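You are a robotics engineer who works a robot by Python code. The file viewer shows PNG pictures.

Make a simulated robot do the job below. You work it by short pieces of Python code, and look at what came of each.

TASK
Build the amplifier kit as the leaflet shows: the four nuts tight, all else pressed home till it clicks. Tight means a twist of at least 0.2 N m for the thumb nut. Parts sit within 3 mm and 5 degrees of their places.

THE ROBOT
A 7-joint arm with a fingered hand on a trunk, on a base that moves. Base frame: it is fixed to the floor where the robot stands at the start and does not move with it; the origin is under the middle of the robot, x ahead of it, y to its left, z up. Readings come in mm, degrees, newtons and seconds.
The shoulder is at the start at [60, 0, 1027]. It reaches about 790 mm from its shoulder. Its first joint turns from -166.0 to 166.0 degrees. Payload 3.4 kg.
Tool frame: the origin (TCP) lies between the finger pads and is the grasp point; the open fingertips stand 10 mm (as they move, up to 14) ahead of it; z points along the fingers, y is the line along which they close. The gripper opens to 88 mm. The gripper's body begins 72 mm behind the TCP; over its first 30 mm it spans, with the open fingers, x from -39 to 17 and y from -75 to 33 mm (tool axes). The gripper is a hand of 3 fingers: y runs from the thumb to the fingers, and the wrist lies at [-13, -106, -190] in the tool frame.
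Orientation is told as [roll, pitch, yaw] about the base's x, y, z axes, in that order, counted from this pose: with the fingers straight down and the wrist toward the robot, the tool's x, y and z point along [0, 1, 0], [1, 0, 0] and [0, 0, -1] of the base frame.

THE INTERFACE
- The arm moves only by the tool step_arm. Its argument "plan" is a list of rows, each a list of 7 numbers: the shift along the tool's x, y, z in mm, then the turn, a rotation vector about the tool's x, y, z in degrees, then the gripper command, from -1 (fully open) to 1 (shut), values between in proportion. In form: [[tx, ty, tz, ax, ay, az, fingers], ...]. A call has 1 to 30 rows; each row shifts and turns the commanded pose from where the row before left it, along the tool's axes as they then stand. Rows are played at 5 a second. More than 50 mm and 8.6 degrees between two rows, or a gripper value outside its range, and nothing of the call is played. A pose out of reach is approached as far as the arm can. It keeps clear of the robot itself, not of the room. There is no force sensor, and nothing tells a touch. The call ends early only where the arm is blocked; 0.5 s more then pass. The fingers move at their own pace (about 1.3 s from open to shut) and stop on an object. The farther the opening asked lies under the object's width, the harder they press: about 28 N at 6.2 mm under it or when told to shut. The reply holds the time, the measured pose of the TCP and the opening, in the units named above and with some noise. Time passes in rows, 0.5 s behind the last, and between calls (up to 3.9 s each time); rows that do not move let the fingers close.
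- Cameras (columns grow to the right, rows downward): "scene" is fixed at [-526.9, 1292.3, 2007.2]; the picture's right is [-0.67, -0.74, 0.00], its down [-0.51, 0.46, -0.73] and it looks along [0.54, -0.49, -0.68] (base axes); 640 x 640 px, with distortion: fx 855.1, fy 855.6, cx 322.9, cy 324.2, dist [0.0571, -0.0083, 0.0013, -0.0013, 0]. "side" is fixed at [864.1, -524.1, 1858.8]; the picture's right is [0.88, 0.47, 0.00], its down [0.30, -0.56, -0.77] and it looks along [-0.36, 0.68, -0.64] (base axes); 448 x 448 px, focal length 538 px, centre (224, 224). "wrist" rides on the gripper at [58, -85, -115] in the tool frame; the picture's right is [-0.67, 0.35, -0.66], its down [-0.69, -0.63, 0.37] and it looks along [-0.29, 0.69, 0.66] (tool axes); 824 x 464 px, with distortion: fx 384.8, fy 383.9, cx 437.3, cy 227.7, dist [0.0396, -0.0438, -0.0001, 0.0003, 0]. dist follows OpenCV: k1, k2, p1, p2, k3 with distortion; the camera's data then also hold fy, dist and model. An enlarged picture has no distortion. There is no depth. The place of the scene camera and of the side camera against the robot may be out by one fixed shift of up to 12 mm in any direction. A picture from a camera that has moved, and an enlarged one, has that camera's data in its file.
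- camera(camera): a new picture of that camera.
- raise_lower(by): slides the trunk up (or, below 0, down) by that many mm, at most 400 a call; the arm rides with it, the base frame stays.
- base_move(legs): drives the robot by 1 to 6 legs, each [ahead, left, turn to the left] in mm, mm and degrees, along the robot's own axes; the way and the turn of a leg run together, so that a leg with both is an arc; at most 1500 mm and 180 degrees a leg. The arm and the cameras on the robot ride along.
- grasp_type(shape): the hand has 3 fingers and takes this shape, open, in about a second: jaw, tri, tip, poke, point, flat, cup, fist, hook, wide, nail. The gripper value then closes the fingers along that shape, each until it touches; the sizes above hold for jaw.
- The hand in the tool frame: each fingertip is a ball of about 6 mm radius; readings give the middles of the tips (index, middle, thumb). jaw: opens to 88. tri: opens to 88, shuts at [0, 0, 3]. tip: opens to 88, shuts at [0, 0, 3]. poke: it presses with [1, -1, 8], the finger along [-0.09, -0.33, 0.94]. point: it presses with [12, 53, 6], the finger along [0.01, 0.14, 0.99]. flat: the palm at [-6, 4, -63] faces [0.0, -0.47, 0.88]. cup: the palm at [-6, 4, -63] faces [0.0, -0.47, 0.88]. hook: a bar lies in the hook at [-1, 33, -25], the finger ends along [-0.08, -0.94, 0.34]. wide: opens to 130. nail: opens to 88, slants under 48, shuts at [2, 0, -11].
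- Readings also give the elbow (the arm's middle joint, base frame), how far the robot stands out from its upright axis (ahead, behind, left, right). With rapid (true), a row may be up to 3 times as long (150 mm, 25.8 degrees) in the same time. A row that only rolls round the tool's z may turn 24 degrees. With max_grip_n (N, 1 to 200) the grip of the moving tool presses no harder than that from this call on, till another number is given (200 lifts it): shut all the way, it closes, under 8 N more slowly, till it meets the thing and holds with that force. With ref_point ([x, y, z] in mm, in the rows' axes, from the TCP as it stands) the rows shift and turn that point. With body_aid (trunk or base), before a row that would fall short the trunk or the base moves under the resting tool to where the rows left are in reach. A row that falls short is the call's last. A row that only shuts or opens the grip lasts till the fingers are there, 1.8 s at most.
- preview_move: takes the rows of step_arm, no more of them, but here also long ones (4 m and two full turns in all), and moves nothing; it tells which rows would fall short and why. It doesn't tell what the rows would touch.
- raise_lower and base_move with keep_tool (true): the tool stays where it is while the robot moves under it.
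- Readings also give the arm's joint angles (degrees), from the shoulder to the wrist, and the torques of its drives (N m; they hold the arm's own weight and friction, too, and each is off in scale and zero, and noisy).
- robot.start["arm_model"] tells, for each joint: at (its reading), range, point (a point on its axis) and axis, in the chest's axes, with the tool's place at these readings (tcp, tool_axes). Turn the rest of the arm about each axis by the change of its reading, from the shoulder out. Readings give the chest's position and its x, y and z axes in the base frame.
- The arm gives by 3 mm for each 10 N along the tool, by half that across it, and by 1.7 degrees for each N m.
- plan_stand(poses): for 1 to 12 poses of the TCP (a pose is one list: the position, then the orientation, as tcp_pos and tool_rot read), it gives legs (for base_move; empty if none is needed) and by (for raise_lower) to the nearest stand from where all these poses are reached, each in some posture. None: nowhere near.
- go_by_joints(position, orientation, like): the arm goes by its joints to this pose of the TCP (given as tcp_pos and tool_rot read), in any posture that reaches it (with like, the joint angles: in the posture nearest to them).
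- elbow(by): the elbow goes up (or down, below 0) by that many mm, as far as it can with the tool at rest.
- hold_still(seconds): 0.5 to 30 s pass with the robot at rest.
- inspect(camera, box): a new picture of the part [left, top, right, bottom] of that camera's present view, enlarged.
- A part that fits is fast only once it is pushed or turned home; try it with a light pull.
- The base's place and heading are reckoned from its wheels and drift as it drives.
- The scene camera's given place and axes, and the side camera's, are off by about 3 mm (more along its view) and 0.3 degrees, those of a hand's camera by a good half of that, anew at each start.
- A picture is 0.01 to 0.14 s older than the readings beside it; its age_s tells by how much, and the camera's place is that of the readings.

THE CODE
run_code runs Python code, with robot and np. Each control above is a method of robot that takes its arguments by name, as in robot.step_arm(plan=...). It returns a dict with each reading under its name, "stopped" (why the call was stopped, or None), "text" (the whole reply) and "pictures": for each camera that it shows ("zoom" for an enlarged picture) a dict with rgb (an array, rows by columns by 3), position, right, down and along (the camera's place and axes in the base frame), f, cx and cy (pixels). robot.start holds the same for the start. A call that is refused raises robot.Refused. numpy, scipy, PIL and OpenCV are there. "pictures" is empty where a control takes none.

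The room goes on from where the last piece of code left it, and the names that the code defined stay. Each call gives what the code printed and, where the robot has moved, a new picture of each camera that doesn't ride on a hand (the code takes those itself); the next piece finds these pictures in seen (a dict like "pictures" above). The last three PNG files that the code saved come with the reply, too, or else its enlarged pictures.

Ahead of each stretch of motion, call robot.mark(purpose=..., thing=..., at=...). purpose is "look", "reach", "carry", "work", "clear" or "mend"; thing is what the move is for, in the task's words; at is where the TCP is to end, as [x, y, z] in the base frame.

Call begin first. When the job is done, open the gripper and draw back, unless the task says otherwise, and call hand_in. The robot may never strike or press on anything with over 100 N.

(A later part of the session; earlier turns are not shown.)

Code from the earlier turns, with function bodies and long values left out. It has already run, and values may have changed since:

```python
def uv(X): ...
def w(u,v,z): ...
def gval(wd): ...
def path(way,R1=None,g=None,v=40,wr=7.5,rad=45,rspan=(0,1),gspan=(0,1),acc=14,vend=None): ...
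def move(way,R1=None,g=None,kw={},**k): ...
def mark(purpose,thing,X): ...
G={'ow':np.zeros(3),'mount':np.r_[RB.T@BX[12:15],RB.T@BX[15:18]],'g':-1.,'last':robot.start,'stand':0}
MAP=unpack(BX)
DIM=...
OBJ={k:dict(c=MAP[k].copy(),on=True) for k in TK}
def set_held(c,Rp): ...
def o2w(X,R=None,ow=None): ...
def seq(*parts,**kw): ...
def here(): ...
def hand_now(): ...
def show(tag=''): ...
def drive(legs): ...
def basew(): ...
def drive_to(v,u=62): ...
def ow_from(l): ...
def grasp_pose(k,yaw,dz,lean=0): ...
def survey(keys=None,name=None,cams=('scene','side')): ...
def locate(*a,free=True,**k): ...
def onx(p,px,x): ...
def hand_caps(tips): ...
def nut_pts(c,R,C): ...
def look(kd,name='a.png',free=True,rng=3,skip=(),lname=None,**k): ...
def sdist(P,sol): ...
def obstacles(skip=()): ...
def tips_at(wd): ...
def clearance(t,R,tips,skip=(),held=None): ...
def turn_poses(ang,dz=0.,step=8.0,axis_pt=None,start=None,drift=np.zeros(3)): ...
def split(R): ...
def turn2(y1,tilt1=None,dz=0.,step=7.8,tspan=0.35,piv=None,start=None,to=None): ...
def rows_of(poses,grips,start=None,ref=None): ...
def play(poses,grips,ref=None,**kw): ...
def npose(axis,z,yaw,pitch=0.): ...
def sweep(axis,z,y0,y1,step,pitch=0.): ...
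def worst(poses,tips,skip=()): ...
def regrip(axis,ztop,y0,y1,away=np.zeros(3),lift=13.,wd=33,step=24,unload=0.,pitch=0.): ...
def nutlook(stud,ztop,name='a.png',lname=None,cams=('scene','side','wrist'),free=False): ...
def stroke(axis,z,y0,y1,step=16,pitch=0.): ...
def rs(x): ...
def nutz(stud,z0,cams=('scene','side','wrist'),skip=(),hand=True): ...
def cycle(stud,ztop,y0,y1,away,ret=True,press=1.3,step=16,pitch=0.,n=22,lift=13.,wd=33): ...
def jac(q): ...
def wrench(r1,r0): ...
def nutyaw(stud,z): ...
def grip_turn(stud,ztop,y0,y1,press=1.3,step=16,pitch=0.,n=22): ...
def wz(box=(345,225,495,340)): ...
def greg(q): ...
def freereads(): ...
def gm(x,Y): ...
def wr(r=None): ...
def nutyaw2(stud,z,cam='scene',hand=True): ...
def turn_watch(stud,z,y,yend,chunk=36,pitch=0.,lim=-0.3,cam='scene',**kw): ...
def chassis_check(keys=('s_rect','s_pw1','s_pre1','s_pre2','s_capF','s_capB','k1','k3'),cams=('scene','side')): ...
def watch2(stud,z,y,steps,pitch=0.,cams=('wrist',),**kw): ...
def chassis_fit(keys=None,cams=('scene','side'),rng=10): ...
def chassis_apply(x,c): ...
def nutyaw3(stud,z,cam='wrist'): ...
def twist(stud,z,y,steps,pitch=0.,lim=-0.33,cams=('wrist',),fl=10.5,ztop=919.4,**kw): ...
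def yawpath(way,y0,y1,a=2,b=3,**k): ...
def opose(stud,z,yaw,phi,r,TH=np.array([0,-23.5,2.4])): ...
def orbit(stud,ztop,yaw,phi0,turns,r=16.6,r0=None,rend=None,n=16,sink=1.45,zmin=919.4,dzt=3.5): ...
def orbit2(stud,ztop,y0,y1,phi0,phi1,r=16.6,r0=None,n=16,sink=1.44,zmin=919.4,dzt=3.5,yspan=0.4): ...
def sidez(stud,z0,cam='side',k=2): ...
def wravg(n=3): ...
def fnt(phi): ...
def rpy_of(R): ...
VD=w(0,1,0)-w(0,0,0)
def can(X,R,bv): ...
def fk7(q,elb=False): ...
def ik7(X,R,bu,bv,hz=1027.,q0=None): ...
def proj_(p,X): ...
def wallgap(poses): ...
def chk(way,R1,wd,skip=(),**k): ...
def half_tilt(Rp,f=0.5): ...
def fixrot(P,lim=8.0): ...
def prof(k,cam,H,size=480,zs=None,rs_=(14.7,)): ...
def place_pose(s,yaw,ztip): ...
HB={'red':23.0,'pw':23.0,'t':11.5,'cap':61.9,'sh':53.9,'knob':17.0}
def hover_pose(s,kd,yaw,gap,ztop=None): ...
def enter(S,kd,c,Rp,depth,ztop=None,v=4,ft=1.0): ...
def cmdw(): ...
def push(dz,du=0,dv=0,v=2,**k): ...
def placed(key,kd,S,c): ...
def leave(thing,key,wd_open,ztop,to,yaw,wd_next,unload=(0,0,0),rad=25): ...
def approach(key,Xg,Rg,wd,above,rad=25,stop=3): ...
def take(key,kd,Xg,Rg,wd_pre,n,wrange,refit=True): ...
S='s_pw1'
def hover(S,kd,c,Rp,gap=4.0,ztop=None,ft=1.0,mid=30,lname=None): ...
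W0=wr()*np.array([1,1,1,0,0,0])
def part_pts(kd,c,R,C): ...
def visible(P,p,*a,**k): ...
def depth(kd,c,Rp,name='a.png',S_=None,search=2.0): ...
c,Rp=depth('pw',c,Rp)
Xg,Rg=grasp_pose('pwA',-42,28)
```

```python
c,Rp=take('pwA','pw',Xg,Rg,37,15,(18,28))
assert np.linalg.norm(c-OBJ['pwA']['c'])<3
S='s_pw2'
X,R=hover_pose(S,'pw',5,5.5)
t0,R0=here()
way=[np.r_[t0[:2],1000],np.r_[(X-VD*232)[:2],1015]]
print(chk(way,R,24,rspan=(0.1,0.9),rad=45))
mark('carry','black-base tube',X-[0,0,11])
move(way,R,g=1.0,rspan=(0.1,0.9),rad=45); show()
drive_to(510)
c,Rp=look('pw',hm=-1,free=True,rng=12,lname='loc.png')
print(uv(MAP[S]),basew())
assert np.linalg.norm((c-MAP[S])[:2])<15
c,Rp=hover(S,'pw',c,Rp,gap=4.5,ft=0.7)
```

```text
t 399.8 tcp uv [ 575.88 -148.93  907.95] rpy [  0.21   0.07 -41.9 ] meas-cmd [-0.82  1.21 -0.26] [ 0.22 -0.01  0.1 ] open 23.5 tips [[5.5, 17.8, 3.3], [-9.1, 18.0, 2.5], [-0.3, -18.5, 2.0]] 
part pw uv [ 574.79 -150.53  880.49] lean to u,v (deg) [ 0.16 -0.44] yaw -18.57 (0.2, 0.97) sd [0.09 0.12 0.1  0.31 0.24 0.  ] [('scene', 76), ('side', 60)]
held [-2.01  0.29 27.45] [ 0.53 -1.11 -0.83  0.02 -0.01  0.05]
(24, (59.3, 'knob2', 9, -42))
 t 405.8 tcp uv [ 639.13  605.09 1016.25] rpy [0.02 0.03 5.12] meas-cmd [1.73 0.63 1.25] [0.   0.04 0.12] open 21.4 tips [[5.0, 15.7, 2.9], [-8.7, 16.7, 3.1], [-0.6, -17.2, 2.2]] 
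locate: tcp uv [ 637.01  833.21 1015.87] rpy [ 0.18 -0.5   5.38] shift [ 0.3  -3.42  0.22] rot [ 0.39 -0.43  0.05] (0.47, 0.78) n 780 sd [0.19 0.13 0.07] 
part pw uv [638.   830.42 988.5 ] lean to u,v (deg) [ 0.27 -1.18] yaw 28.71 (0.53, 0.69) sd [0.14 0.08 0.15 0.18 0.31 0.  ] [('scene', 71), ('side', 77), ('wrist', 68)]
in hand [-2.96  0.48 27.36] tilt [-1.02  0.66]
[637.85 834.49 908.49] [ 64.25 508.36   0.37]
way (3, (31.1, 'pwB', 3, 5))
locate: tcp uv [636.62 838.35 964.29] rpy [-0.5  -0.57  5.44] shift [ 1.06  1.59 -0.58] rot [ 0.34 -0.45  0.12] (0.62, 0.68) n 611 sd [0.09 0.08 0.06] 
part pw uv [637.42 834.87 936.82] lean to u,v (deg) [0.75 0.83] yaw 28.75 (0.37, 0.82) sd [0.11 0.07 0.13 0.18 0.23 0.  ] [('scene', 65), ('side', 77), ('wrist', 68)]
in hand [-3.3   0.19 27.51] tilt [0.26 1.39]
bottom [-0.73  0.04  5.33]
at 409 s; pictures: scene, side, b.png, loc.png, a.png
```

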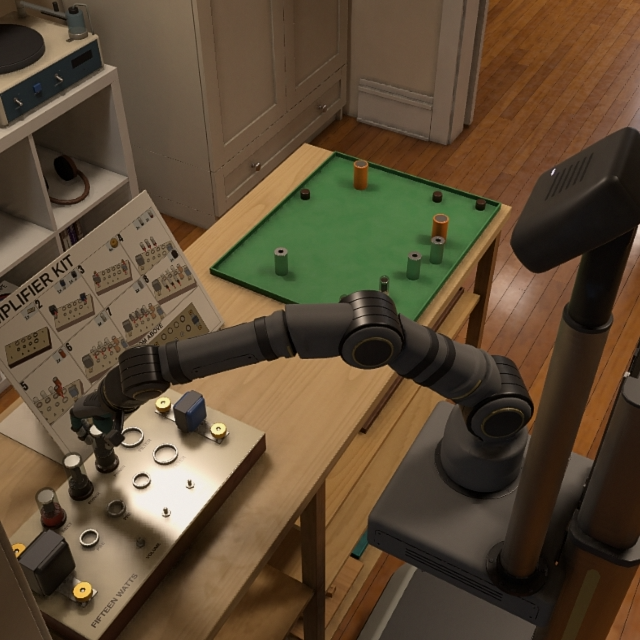

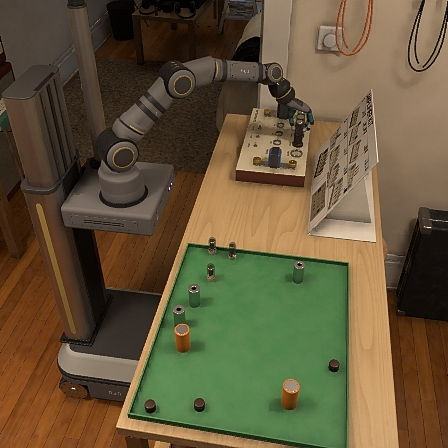

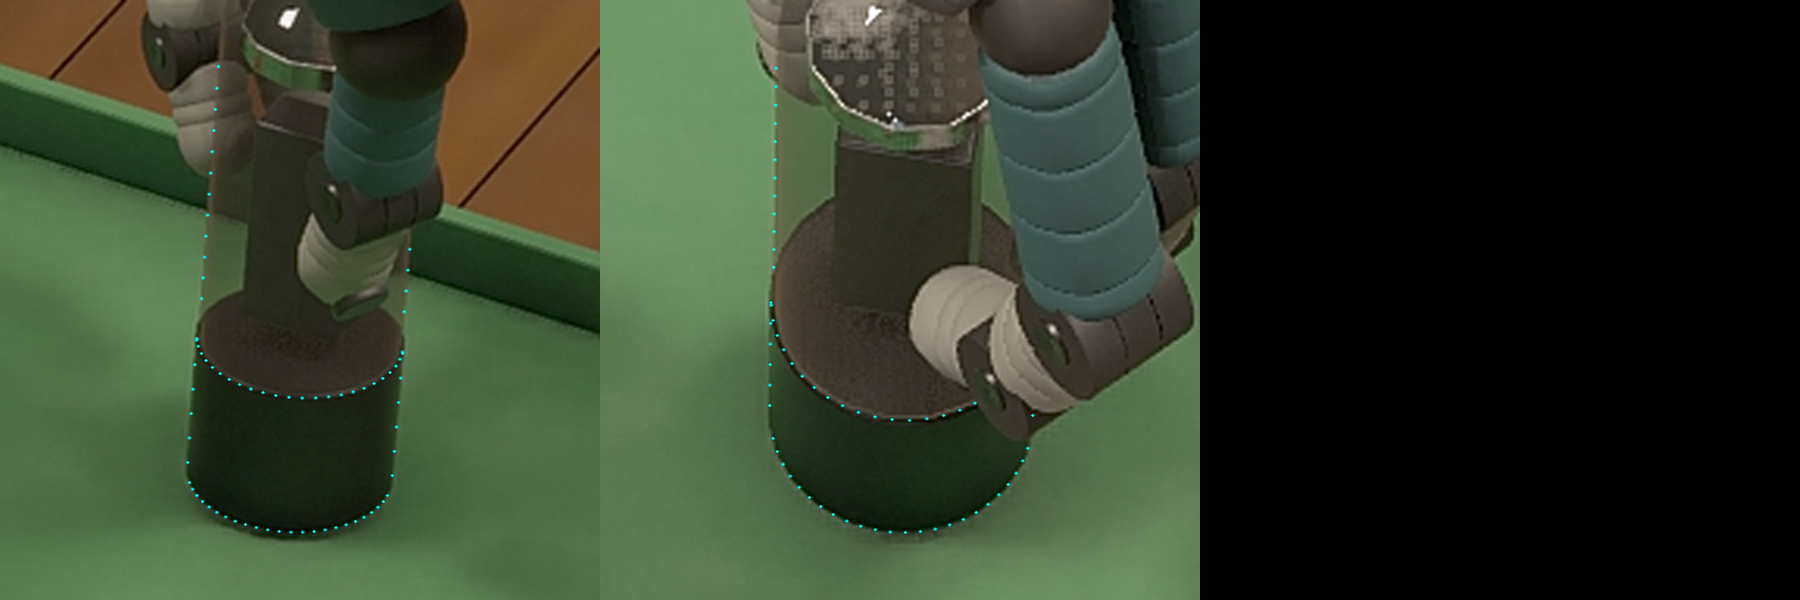

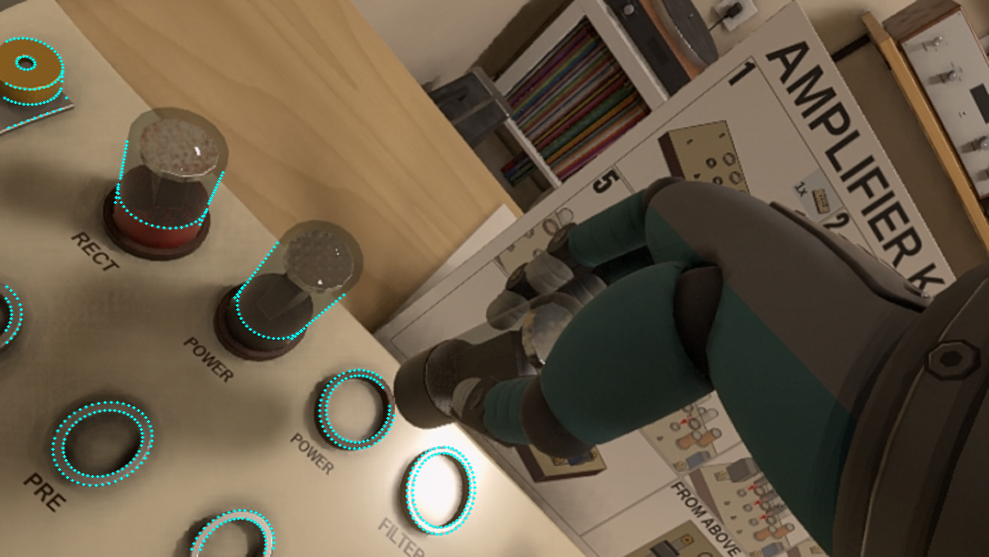

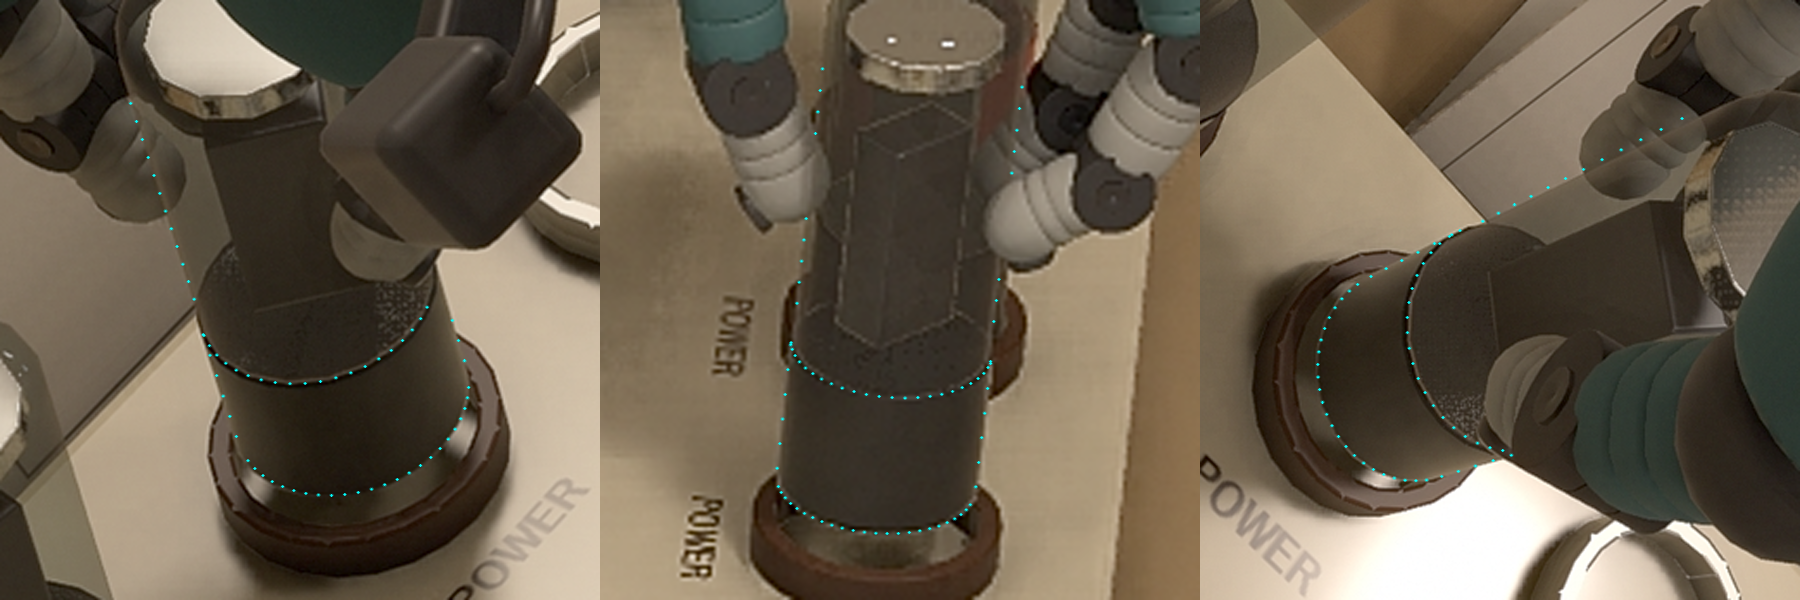

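```python
def seat(thing,kd,c,Rp,zseat,dep=5.5,press=13,pull=16,ft=0.5,tol=0.8,du=-1.2):
    global W0
    W0=wr()*np.array([1,1,1,0,0,0])
    enter(S,kd,c,Rp,dep,ft=ft)
    c,Rp=depth(kd,np.r_[MAP[S][:2],zseat+1.3+HB[kd]],Rp,search=3)
    assert c[2]-HB[kd]<zseat+3.2, 'not in'
    mark('work',thing,here()[0]-[0,0,2])
    push(-press,du=du,v=3); c,Rp=depth(kd,np.r_[MAP[S][:2],zseat+HB[kd]],Rp,name='b.png')
    assert abs(c[2]-HB[kd]-zseat)<tol, 'not home'
    push(pull,du=-du*0.6,v=5); c,Rp=depth(kd,c,Rp,name='c.png',search=3)
    return c,Rp
c,Rp=seat('black-base tube','pw',c,Rp,902.85)
```

```text
bottom 903.82 off [ 0.4 -0.1] lean [ 0.4 -0.6] in hand [-2.9 -0.1 26.8] cmd-true [-0.7  0.3 -0.1] F [ 0.3 -0.5 -2.6] open 21.5 (0.55, 0.8)
bottom 902.81 off [-0.1  0.2] lean [ 0.2 -0.2] in hand [-3.1 -0.2 24.6] cmd-true [-1.6 -0.1 -9.9] F [ -2.1  -1.5 -16.1] open 22.7 (0.36, 0.85)
bottom 902.79 off [-0.  -0.2] lean [-0.5  1.1] in hand [-3.4  0.2 26.4] cmd-true [-0.4 -0.1  4.3] F [1.4 0.5 4.4] open 21.4 (0.43, 0.83)
at 412 s; pictures: scene, side, a.png, b.png, c.png
```

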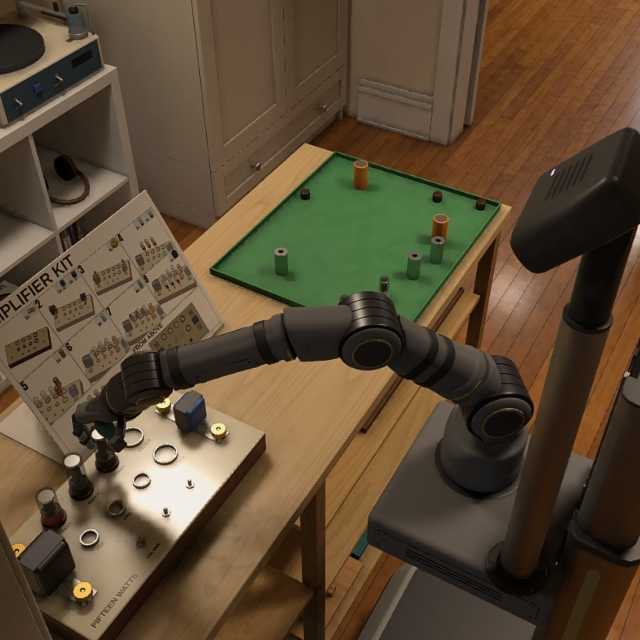

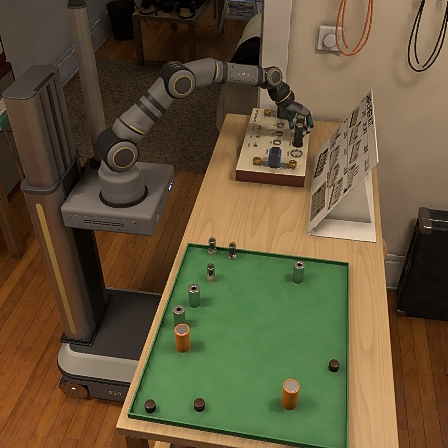

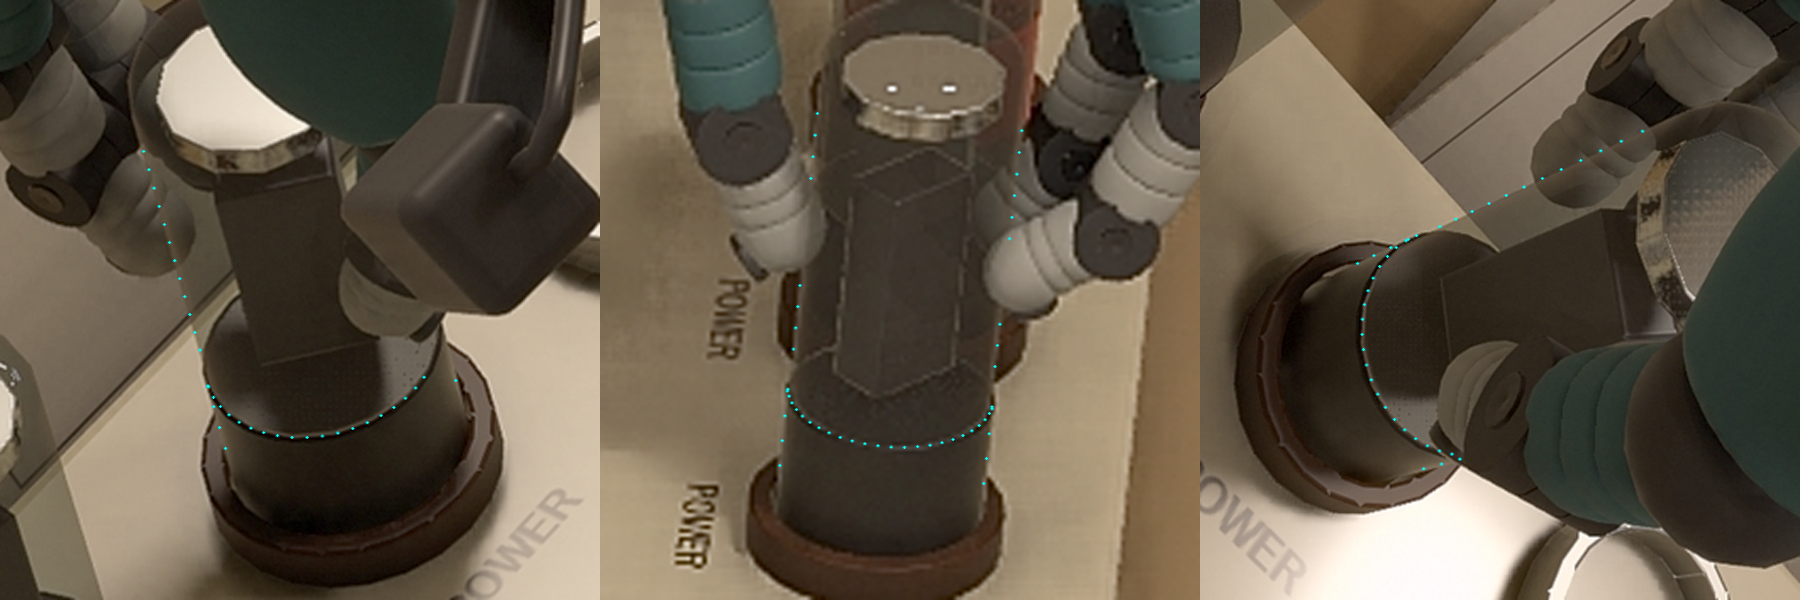

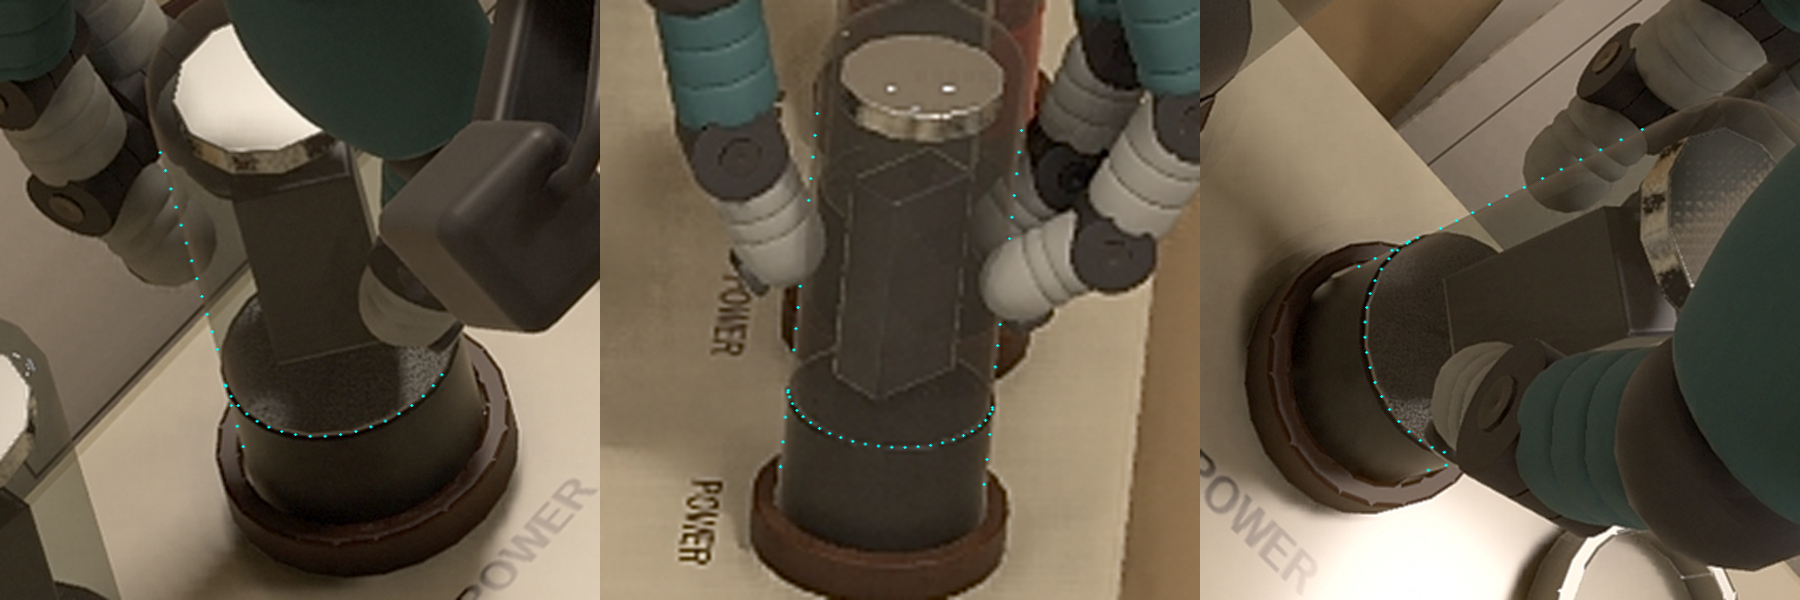

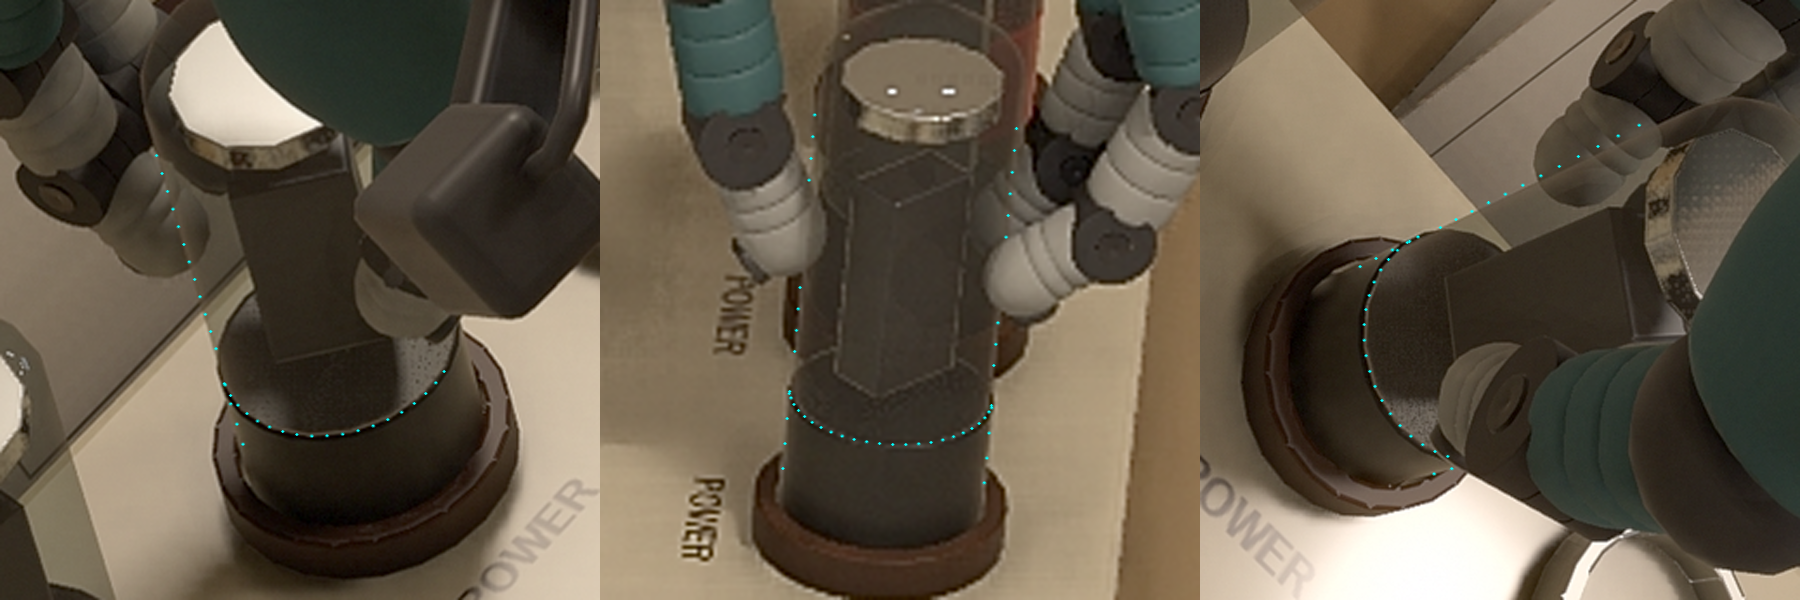

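```python
placed('pwA','pw',S,c)
b=basew()
for y in (-80,-65,-50,-35,-20):
    X,R=grasp_pose('capB',y,-20)
    print(y,clearance(X,R,tips_at(50),skip=('capB',)),ik7(X,R,b[0],b[1])[0][3],ik7(X+[0,0,85],R,b[0],b[1])[0][3])
import copy
def with_obj(key,kd,S_,zb):
    OBJ[key]=dict(c=np.r_[MAP[S_][:2],zb+HB[kd]],on=True,fixed=True)
for first,second in (('s_capB','s_capF'),('s_capF','s_capB')):
    print(first,[(y,clearance(*place_pose(first,y,942),tips_at(44))[:2]) for y in (-15,0,15,30,45)])
    sav=OBJ['capB']; with_obj('capB','cap',first,903)
    print('  then',second,[(y,clearance(*place_pose(second,y,942),tips_at(44))[:2]) for y in (-15,0,15,30,45,60)])
    OBJ['capB']=sav
```

```text
-80 (13.5, 'sh3', 10) 68.0 60.0
-65 (11.7, 'sh3', 10) 70.0 62.0
-50 (14.3, 'sh3', 10) 68.0 60.0
-35 (20.3, 'sh3', 10) 62.0 53.0
-20 (28.2, 'sh3', 10) 51.0 39.0
s_capB [(-15, (26.4, 'pwA')), (0, (34.1, 'pwA')), (15, (29.7, 'pwA')), (30, (19.9, 'pwA')), (45, (10.2, 'pwA'))]
  then s_capF [(-15, (6.9, 'capB')), (0, (8.6, 'capB')), (15, (6.2, 'capB')), (30, (9.9, 'capB')), (45, (17.7, 'capB')), (60, (20.8, 'blue'))]
s_capF [(-15, (31.8, 'blue')), (0, (35.4, 'pwA')), (15, (28.9, 'pwA')), (30, (26.7, 'pwA')), (45, (27.0, 'pwA'))]
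  then s_capB [(-15, (16.3, 'capB')), (0, (12.9, 'capB')), (15, (13.4, 'capB')), (30, (17.7, 'capB')), (45, (10.2, 'pwA')), (60, (0.5, 'pwA'))]
at 412 s; pictures: none, as the robot has not moved
```

```python
Xg,Rg=grasp_pose('capB',-40,-20)
leave('black-base tube','pwA',42,989,Xg+[0,0,62],-40,52); show()
mark('reach','capacitor',Xg)
locate(8,name='loc.png')
survey(['capB','sh3','pwA'],name='a.png')
```

```text
way (27, (33.3, 'capB', 9, -40))
every row is in reach
fingertips at the last pose, as now bent (base frame): [[448.0, 123.0, 956.0], [445.0, 109.0, 955.0], [415.0, 130.0, 957.0]]
 t 420.3 tcp uv [438.26 -18.22 958.66] rpy [  0.1   -0.26 -39.54] meas-cmd [ 2.94 -0.36 -2.41] [ 0.   -0.28  0.46] open 51.4 tips [[5.3, 30.8, 2.7], [-10.0, 31.5, 3.0], [0.0, -32.1, 2.4]] 
locate: tcp uv [435.33 -17.83 959.51] rpy [  0.21  -0.2  -39.62] shift [-2.92  0.39  0.85] rot [ 0.12  0.01 -0.07] (0.42, 0.69) n 467 sd [0.04 0.1  0.1 ] 
[('capB', [0.44, 0.92]), ('sh3', [0.81, 1.0]), ('pwA', [0.69, 0.58])]
at 420 s; pictures: scene, side, loc.png, a.png
```

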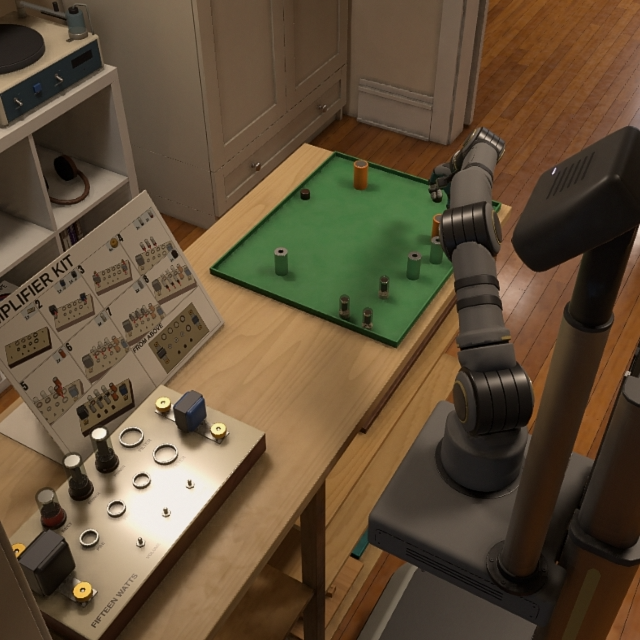

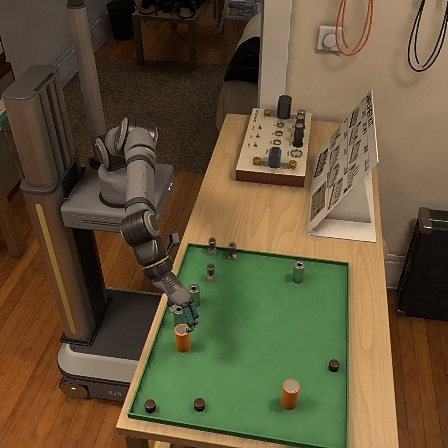

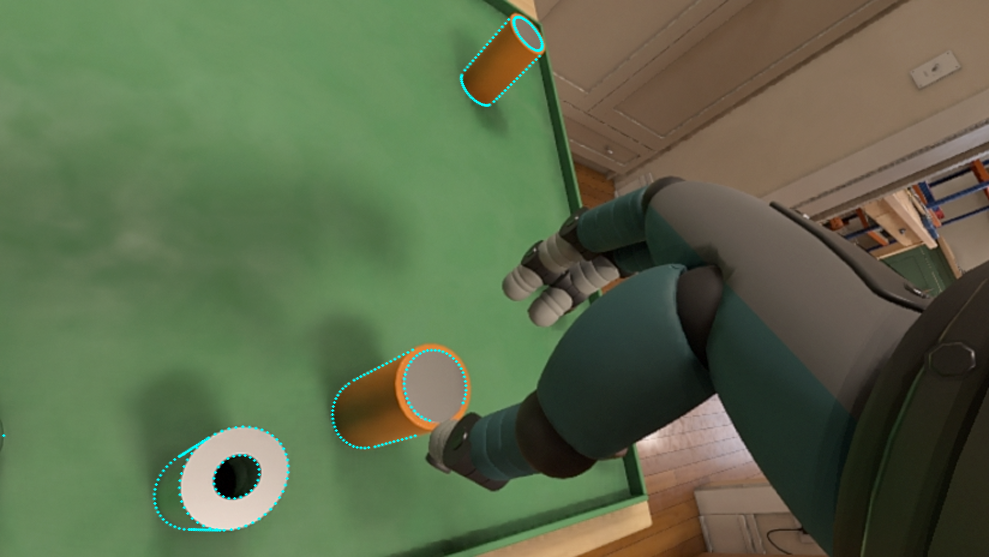

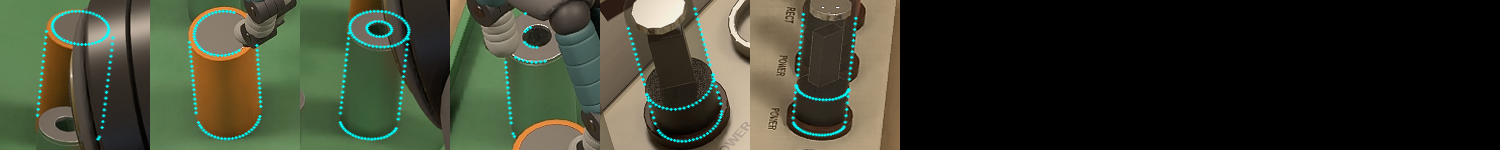

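```python
move([Xg+[0,0,3]],Rg)
locate(3,name='loc.png')
t,Rh=G['true'][1:]; print('in hand',Rh.T@(OBJ['capB']['c']-t))
```

```text
locate: tcp uv [436.1  -16.91 902.01] rpy [ -0.24  -0.21 -40.11] shift [ 1.25 -0.63 -0.04] rot [-0.34  0.21 -0.12] (0.55, 0.67) n 299 sd [0.04 0.04 0.12] 
in hand [ -2.81  -0.93 -17.05]
at 421 s; pictures: scene, side, loc.png
```

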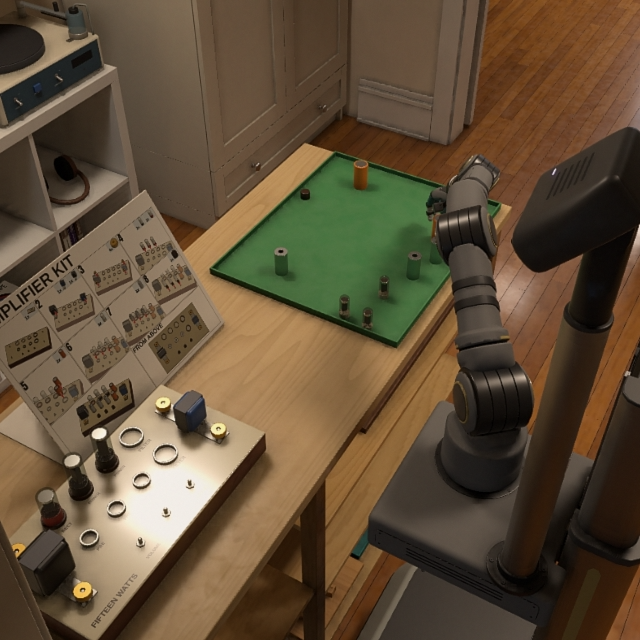

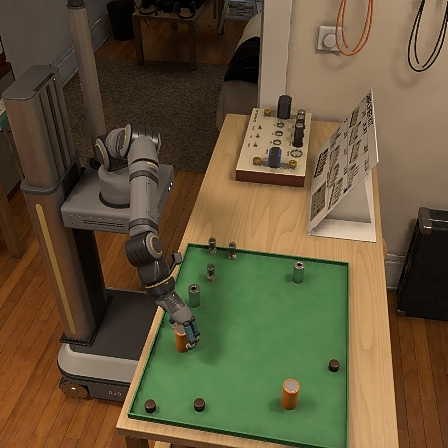

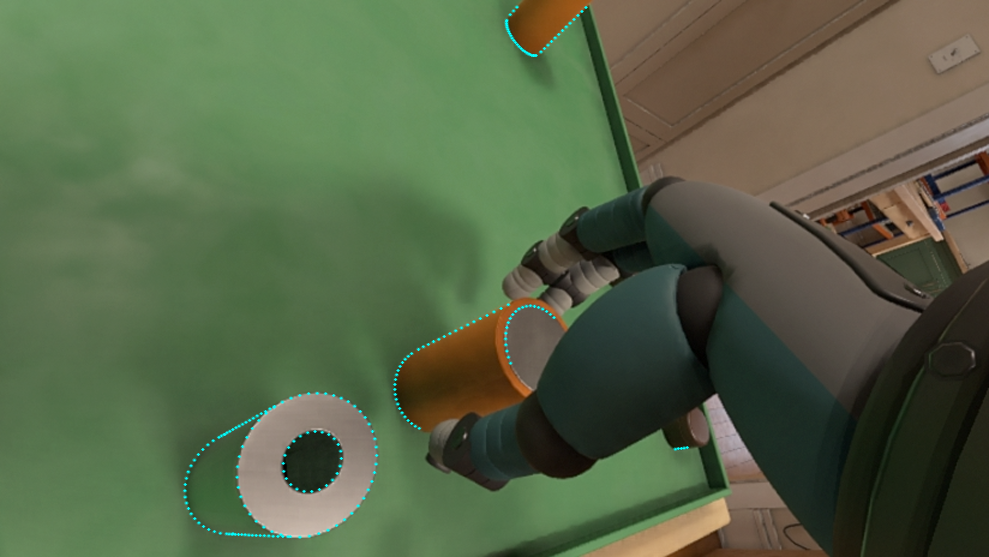

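```python
def take(key,kd,Xg,Rg,wd_pre,n,wrange):
    seq(dict(way=[Xg],R1=Rg,g=gval(wd_pre),v=6),('g',1.0),max_grip_n=n); show()
    assert wrange[0]<G['last']['gripper_width']<wrange[1]
    OBJ[key]['on']=False
    c=OBJ[key]['c']; set_held(c,np.eye(3)); print('held',G['held'][0],wr())
    return c,np.eye(3)
def heldgap(P,kd,skip=()):
    """least distance between the held part's bottom rim/side and the other things along a path"""
    r=DIM[kd][0]; best=(1e9,None)
    h=G['held'][0]
    for t,R in P:
        t,R=o2w(t,R); c=t+R@h
        pts=np.array([c+[r*np.cos(a),r*np.sin(a),-HB[kd]+dz] for a in np.arange(0,6.28,0.52) for dz in (0,15,30)])
        for o in obstacles(skip):
            d=np.min(sdist(pts,o[1]))
            if d<best[0]: best=(round(float(d),1),o[0])
    return best
def carry(thing,kd,way,R,end,rad=40,rspan=(0.1,0.85),skip=()):
    P,_=path(way,R,None,rspan=rspan,rad=rad)
    a=worst(P,tips_at(G['last']['gripper_width']+3),skip=skip); b=heldgap(P,kd,skip)
    print('hand',a,'part',b)
    assert a[0]>4 and b[0]>5
    mark('carry',thing,end)
    move(way,R,g=1.0,rspan=rspan,rad=rad); show()
c,Rp=take('capB','cap',Xg,Rg,41,15,(21,31))
S='s_capF'
X,R=hover_pose(S,'cap',0,6.0)
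t0,R0=here()
carry('capacitor','cap',[np.r_[t0[:2],985],np.r_[X[:2],1022],X],R,X-[0,0,12],rad=30)
c,Rp=look('cap',hm=-1,free=True,rng=8,lname='loc.png')
print('bottom',np.round(uv(c-Rp[:,2]*HB['cap'])-uv(MAP[S]),2))
```

```text
t 423.4 tcp uv [436.1  -18.39 898.4 ] rpy [ -0.15   0.4  -40.12] meas-cmd [ 0.79 -0.53 -0.67] [ 0.01  0.43 -0.12] open 25.9 tips [[6.2, 17.4, 3.2], [-8.6, 17.9, 3.4], [-0.4, -20.8, 2.0]] 
held [ -1.66  -2.08 -20.65] [-0.16  0.33  0.84 -0.    0.   -0.03]
hand (24.2, 'sh3', 10, -40) part (22.2, 'blue')
 t 430.0 tcp uv [568.15 776.17 957.03] rpy [-0.03  0.23  0.07] meas-cmd [-1.21 -0.66  1.29] [-0.1   0.21  0.07] open 24.0 tips [[6.2, 16.3, 2.8], [-9.4, 17.2, 4.3], [-1.6, -20.6, 1.7]] 
locate: tcp uv [569.44 777.39 955.15] rpy [-0.02 -0.39  0.12] shift [ 1.29  1.21 -1.88] rot [ 0.2  -0.58  0.05] (0.53, 0.73) n 705 sd [0.07 0.05 0.08] 
part cap uv [568.77 777.26 975.95] lean to u,v (deg) [0.31 0.08] yaw 21.67 (0.39, 0.83) sd [0.08 0.07 0.1  0.14 0.12 0.  ] [('scene', 69), ('side', 71), ('wrist', 67)]
in hand [ -0.13  -0.53 -20.8 ] tilt [0.05 0.7 ]
bottom [1.15 2.   5.56]
at 430 s; pictures: scene, side, loc.png, a.png
```

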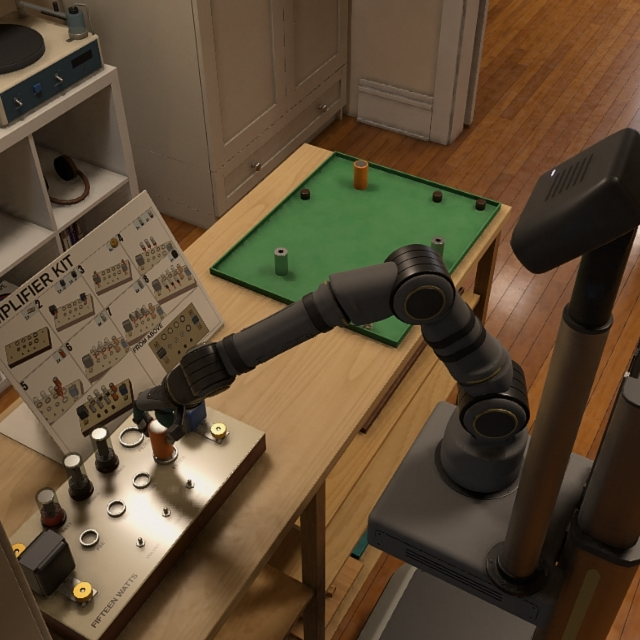

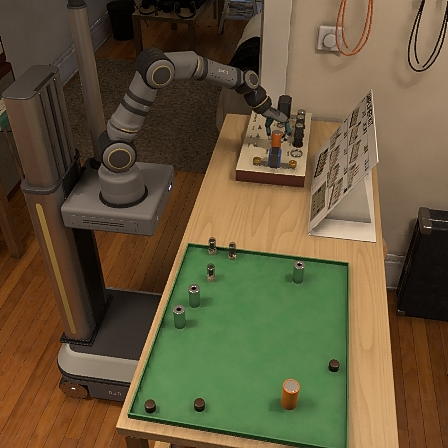

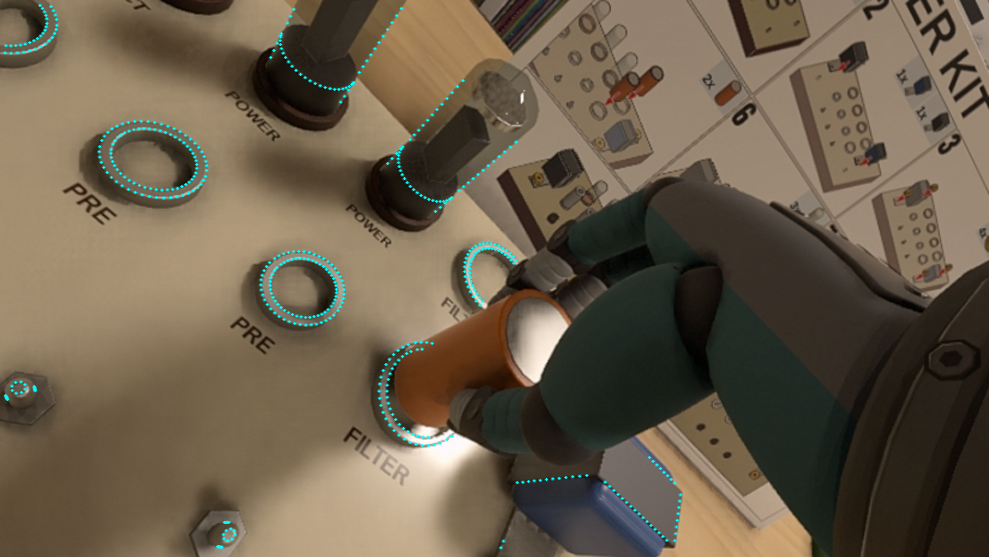

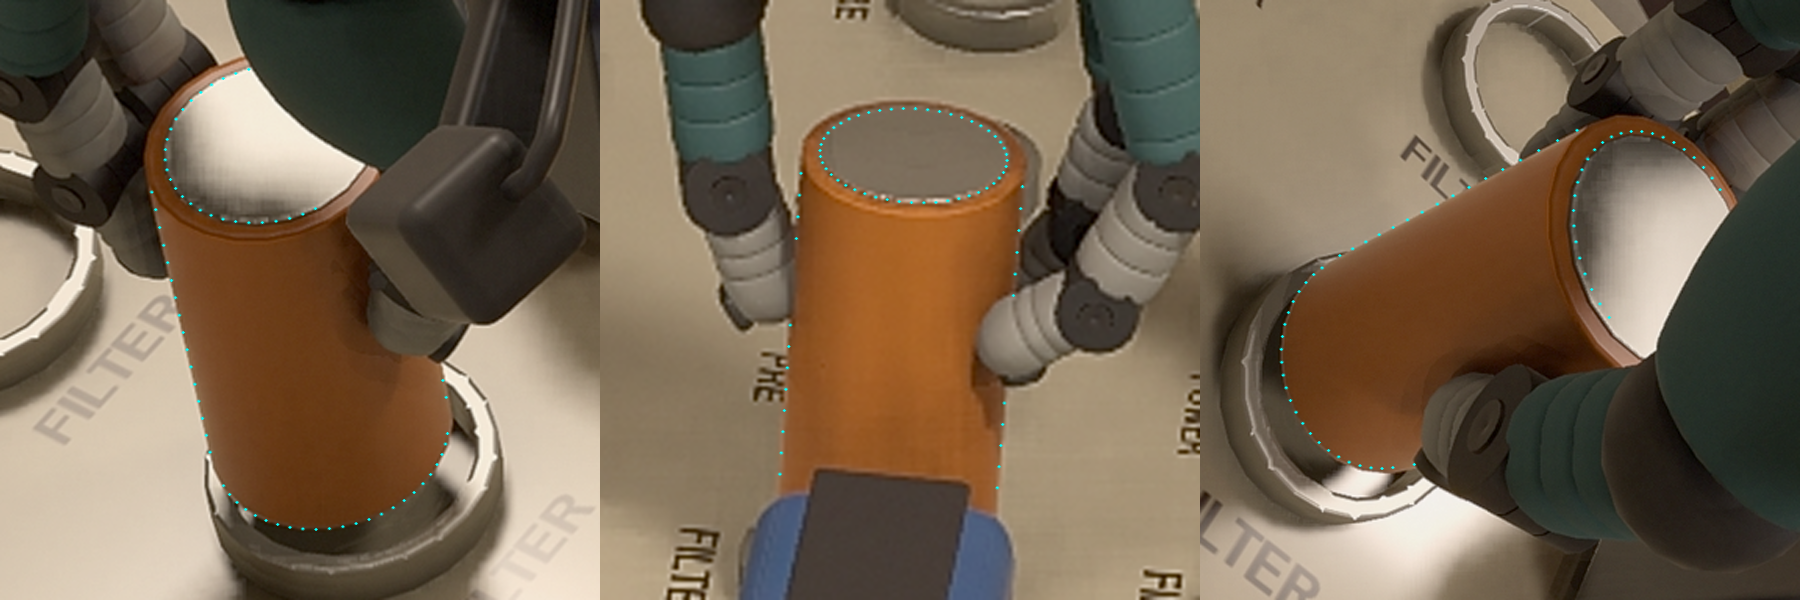

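```python
c,Rp=seat('capacitor','cap',c,Rp,902.6,tol=1.3)
```

```text
bottom 904.06 off [0.8 0.5] lean [0.1 0.2] in hand [  0.6  -0.8 -20.4] cmd-true [-1.   0.3 -1.5] F [ 1.1  0.3 -0.8] open 22.7 (0.38, 0.79)
bottom 901.91 off [-0.1  0.2] lean [-0.2 -0.3] in hand [  0.3  -1.  -22.4] cmd-true [ -1.8   0.2 -10.4] F [  0.7   0.4 -14.7] open 24.5 (0.32, 0.8)
bottom 901.83 off [-0.1  0.1] lean [-0.5 -0.1] in hand [ -0.1  -1.4 -19.9] cmd-true [-1.1 -0.   3.2] F [ 1.4 -0.3  8.4] open 23.5 (0.41, 0.9)
at 434 s; pictures: scene, side, a.png, b.png, c.png
```

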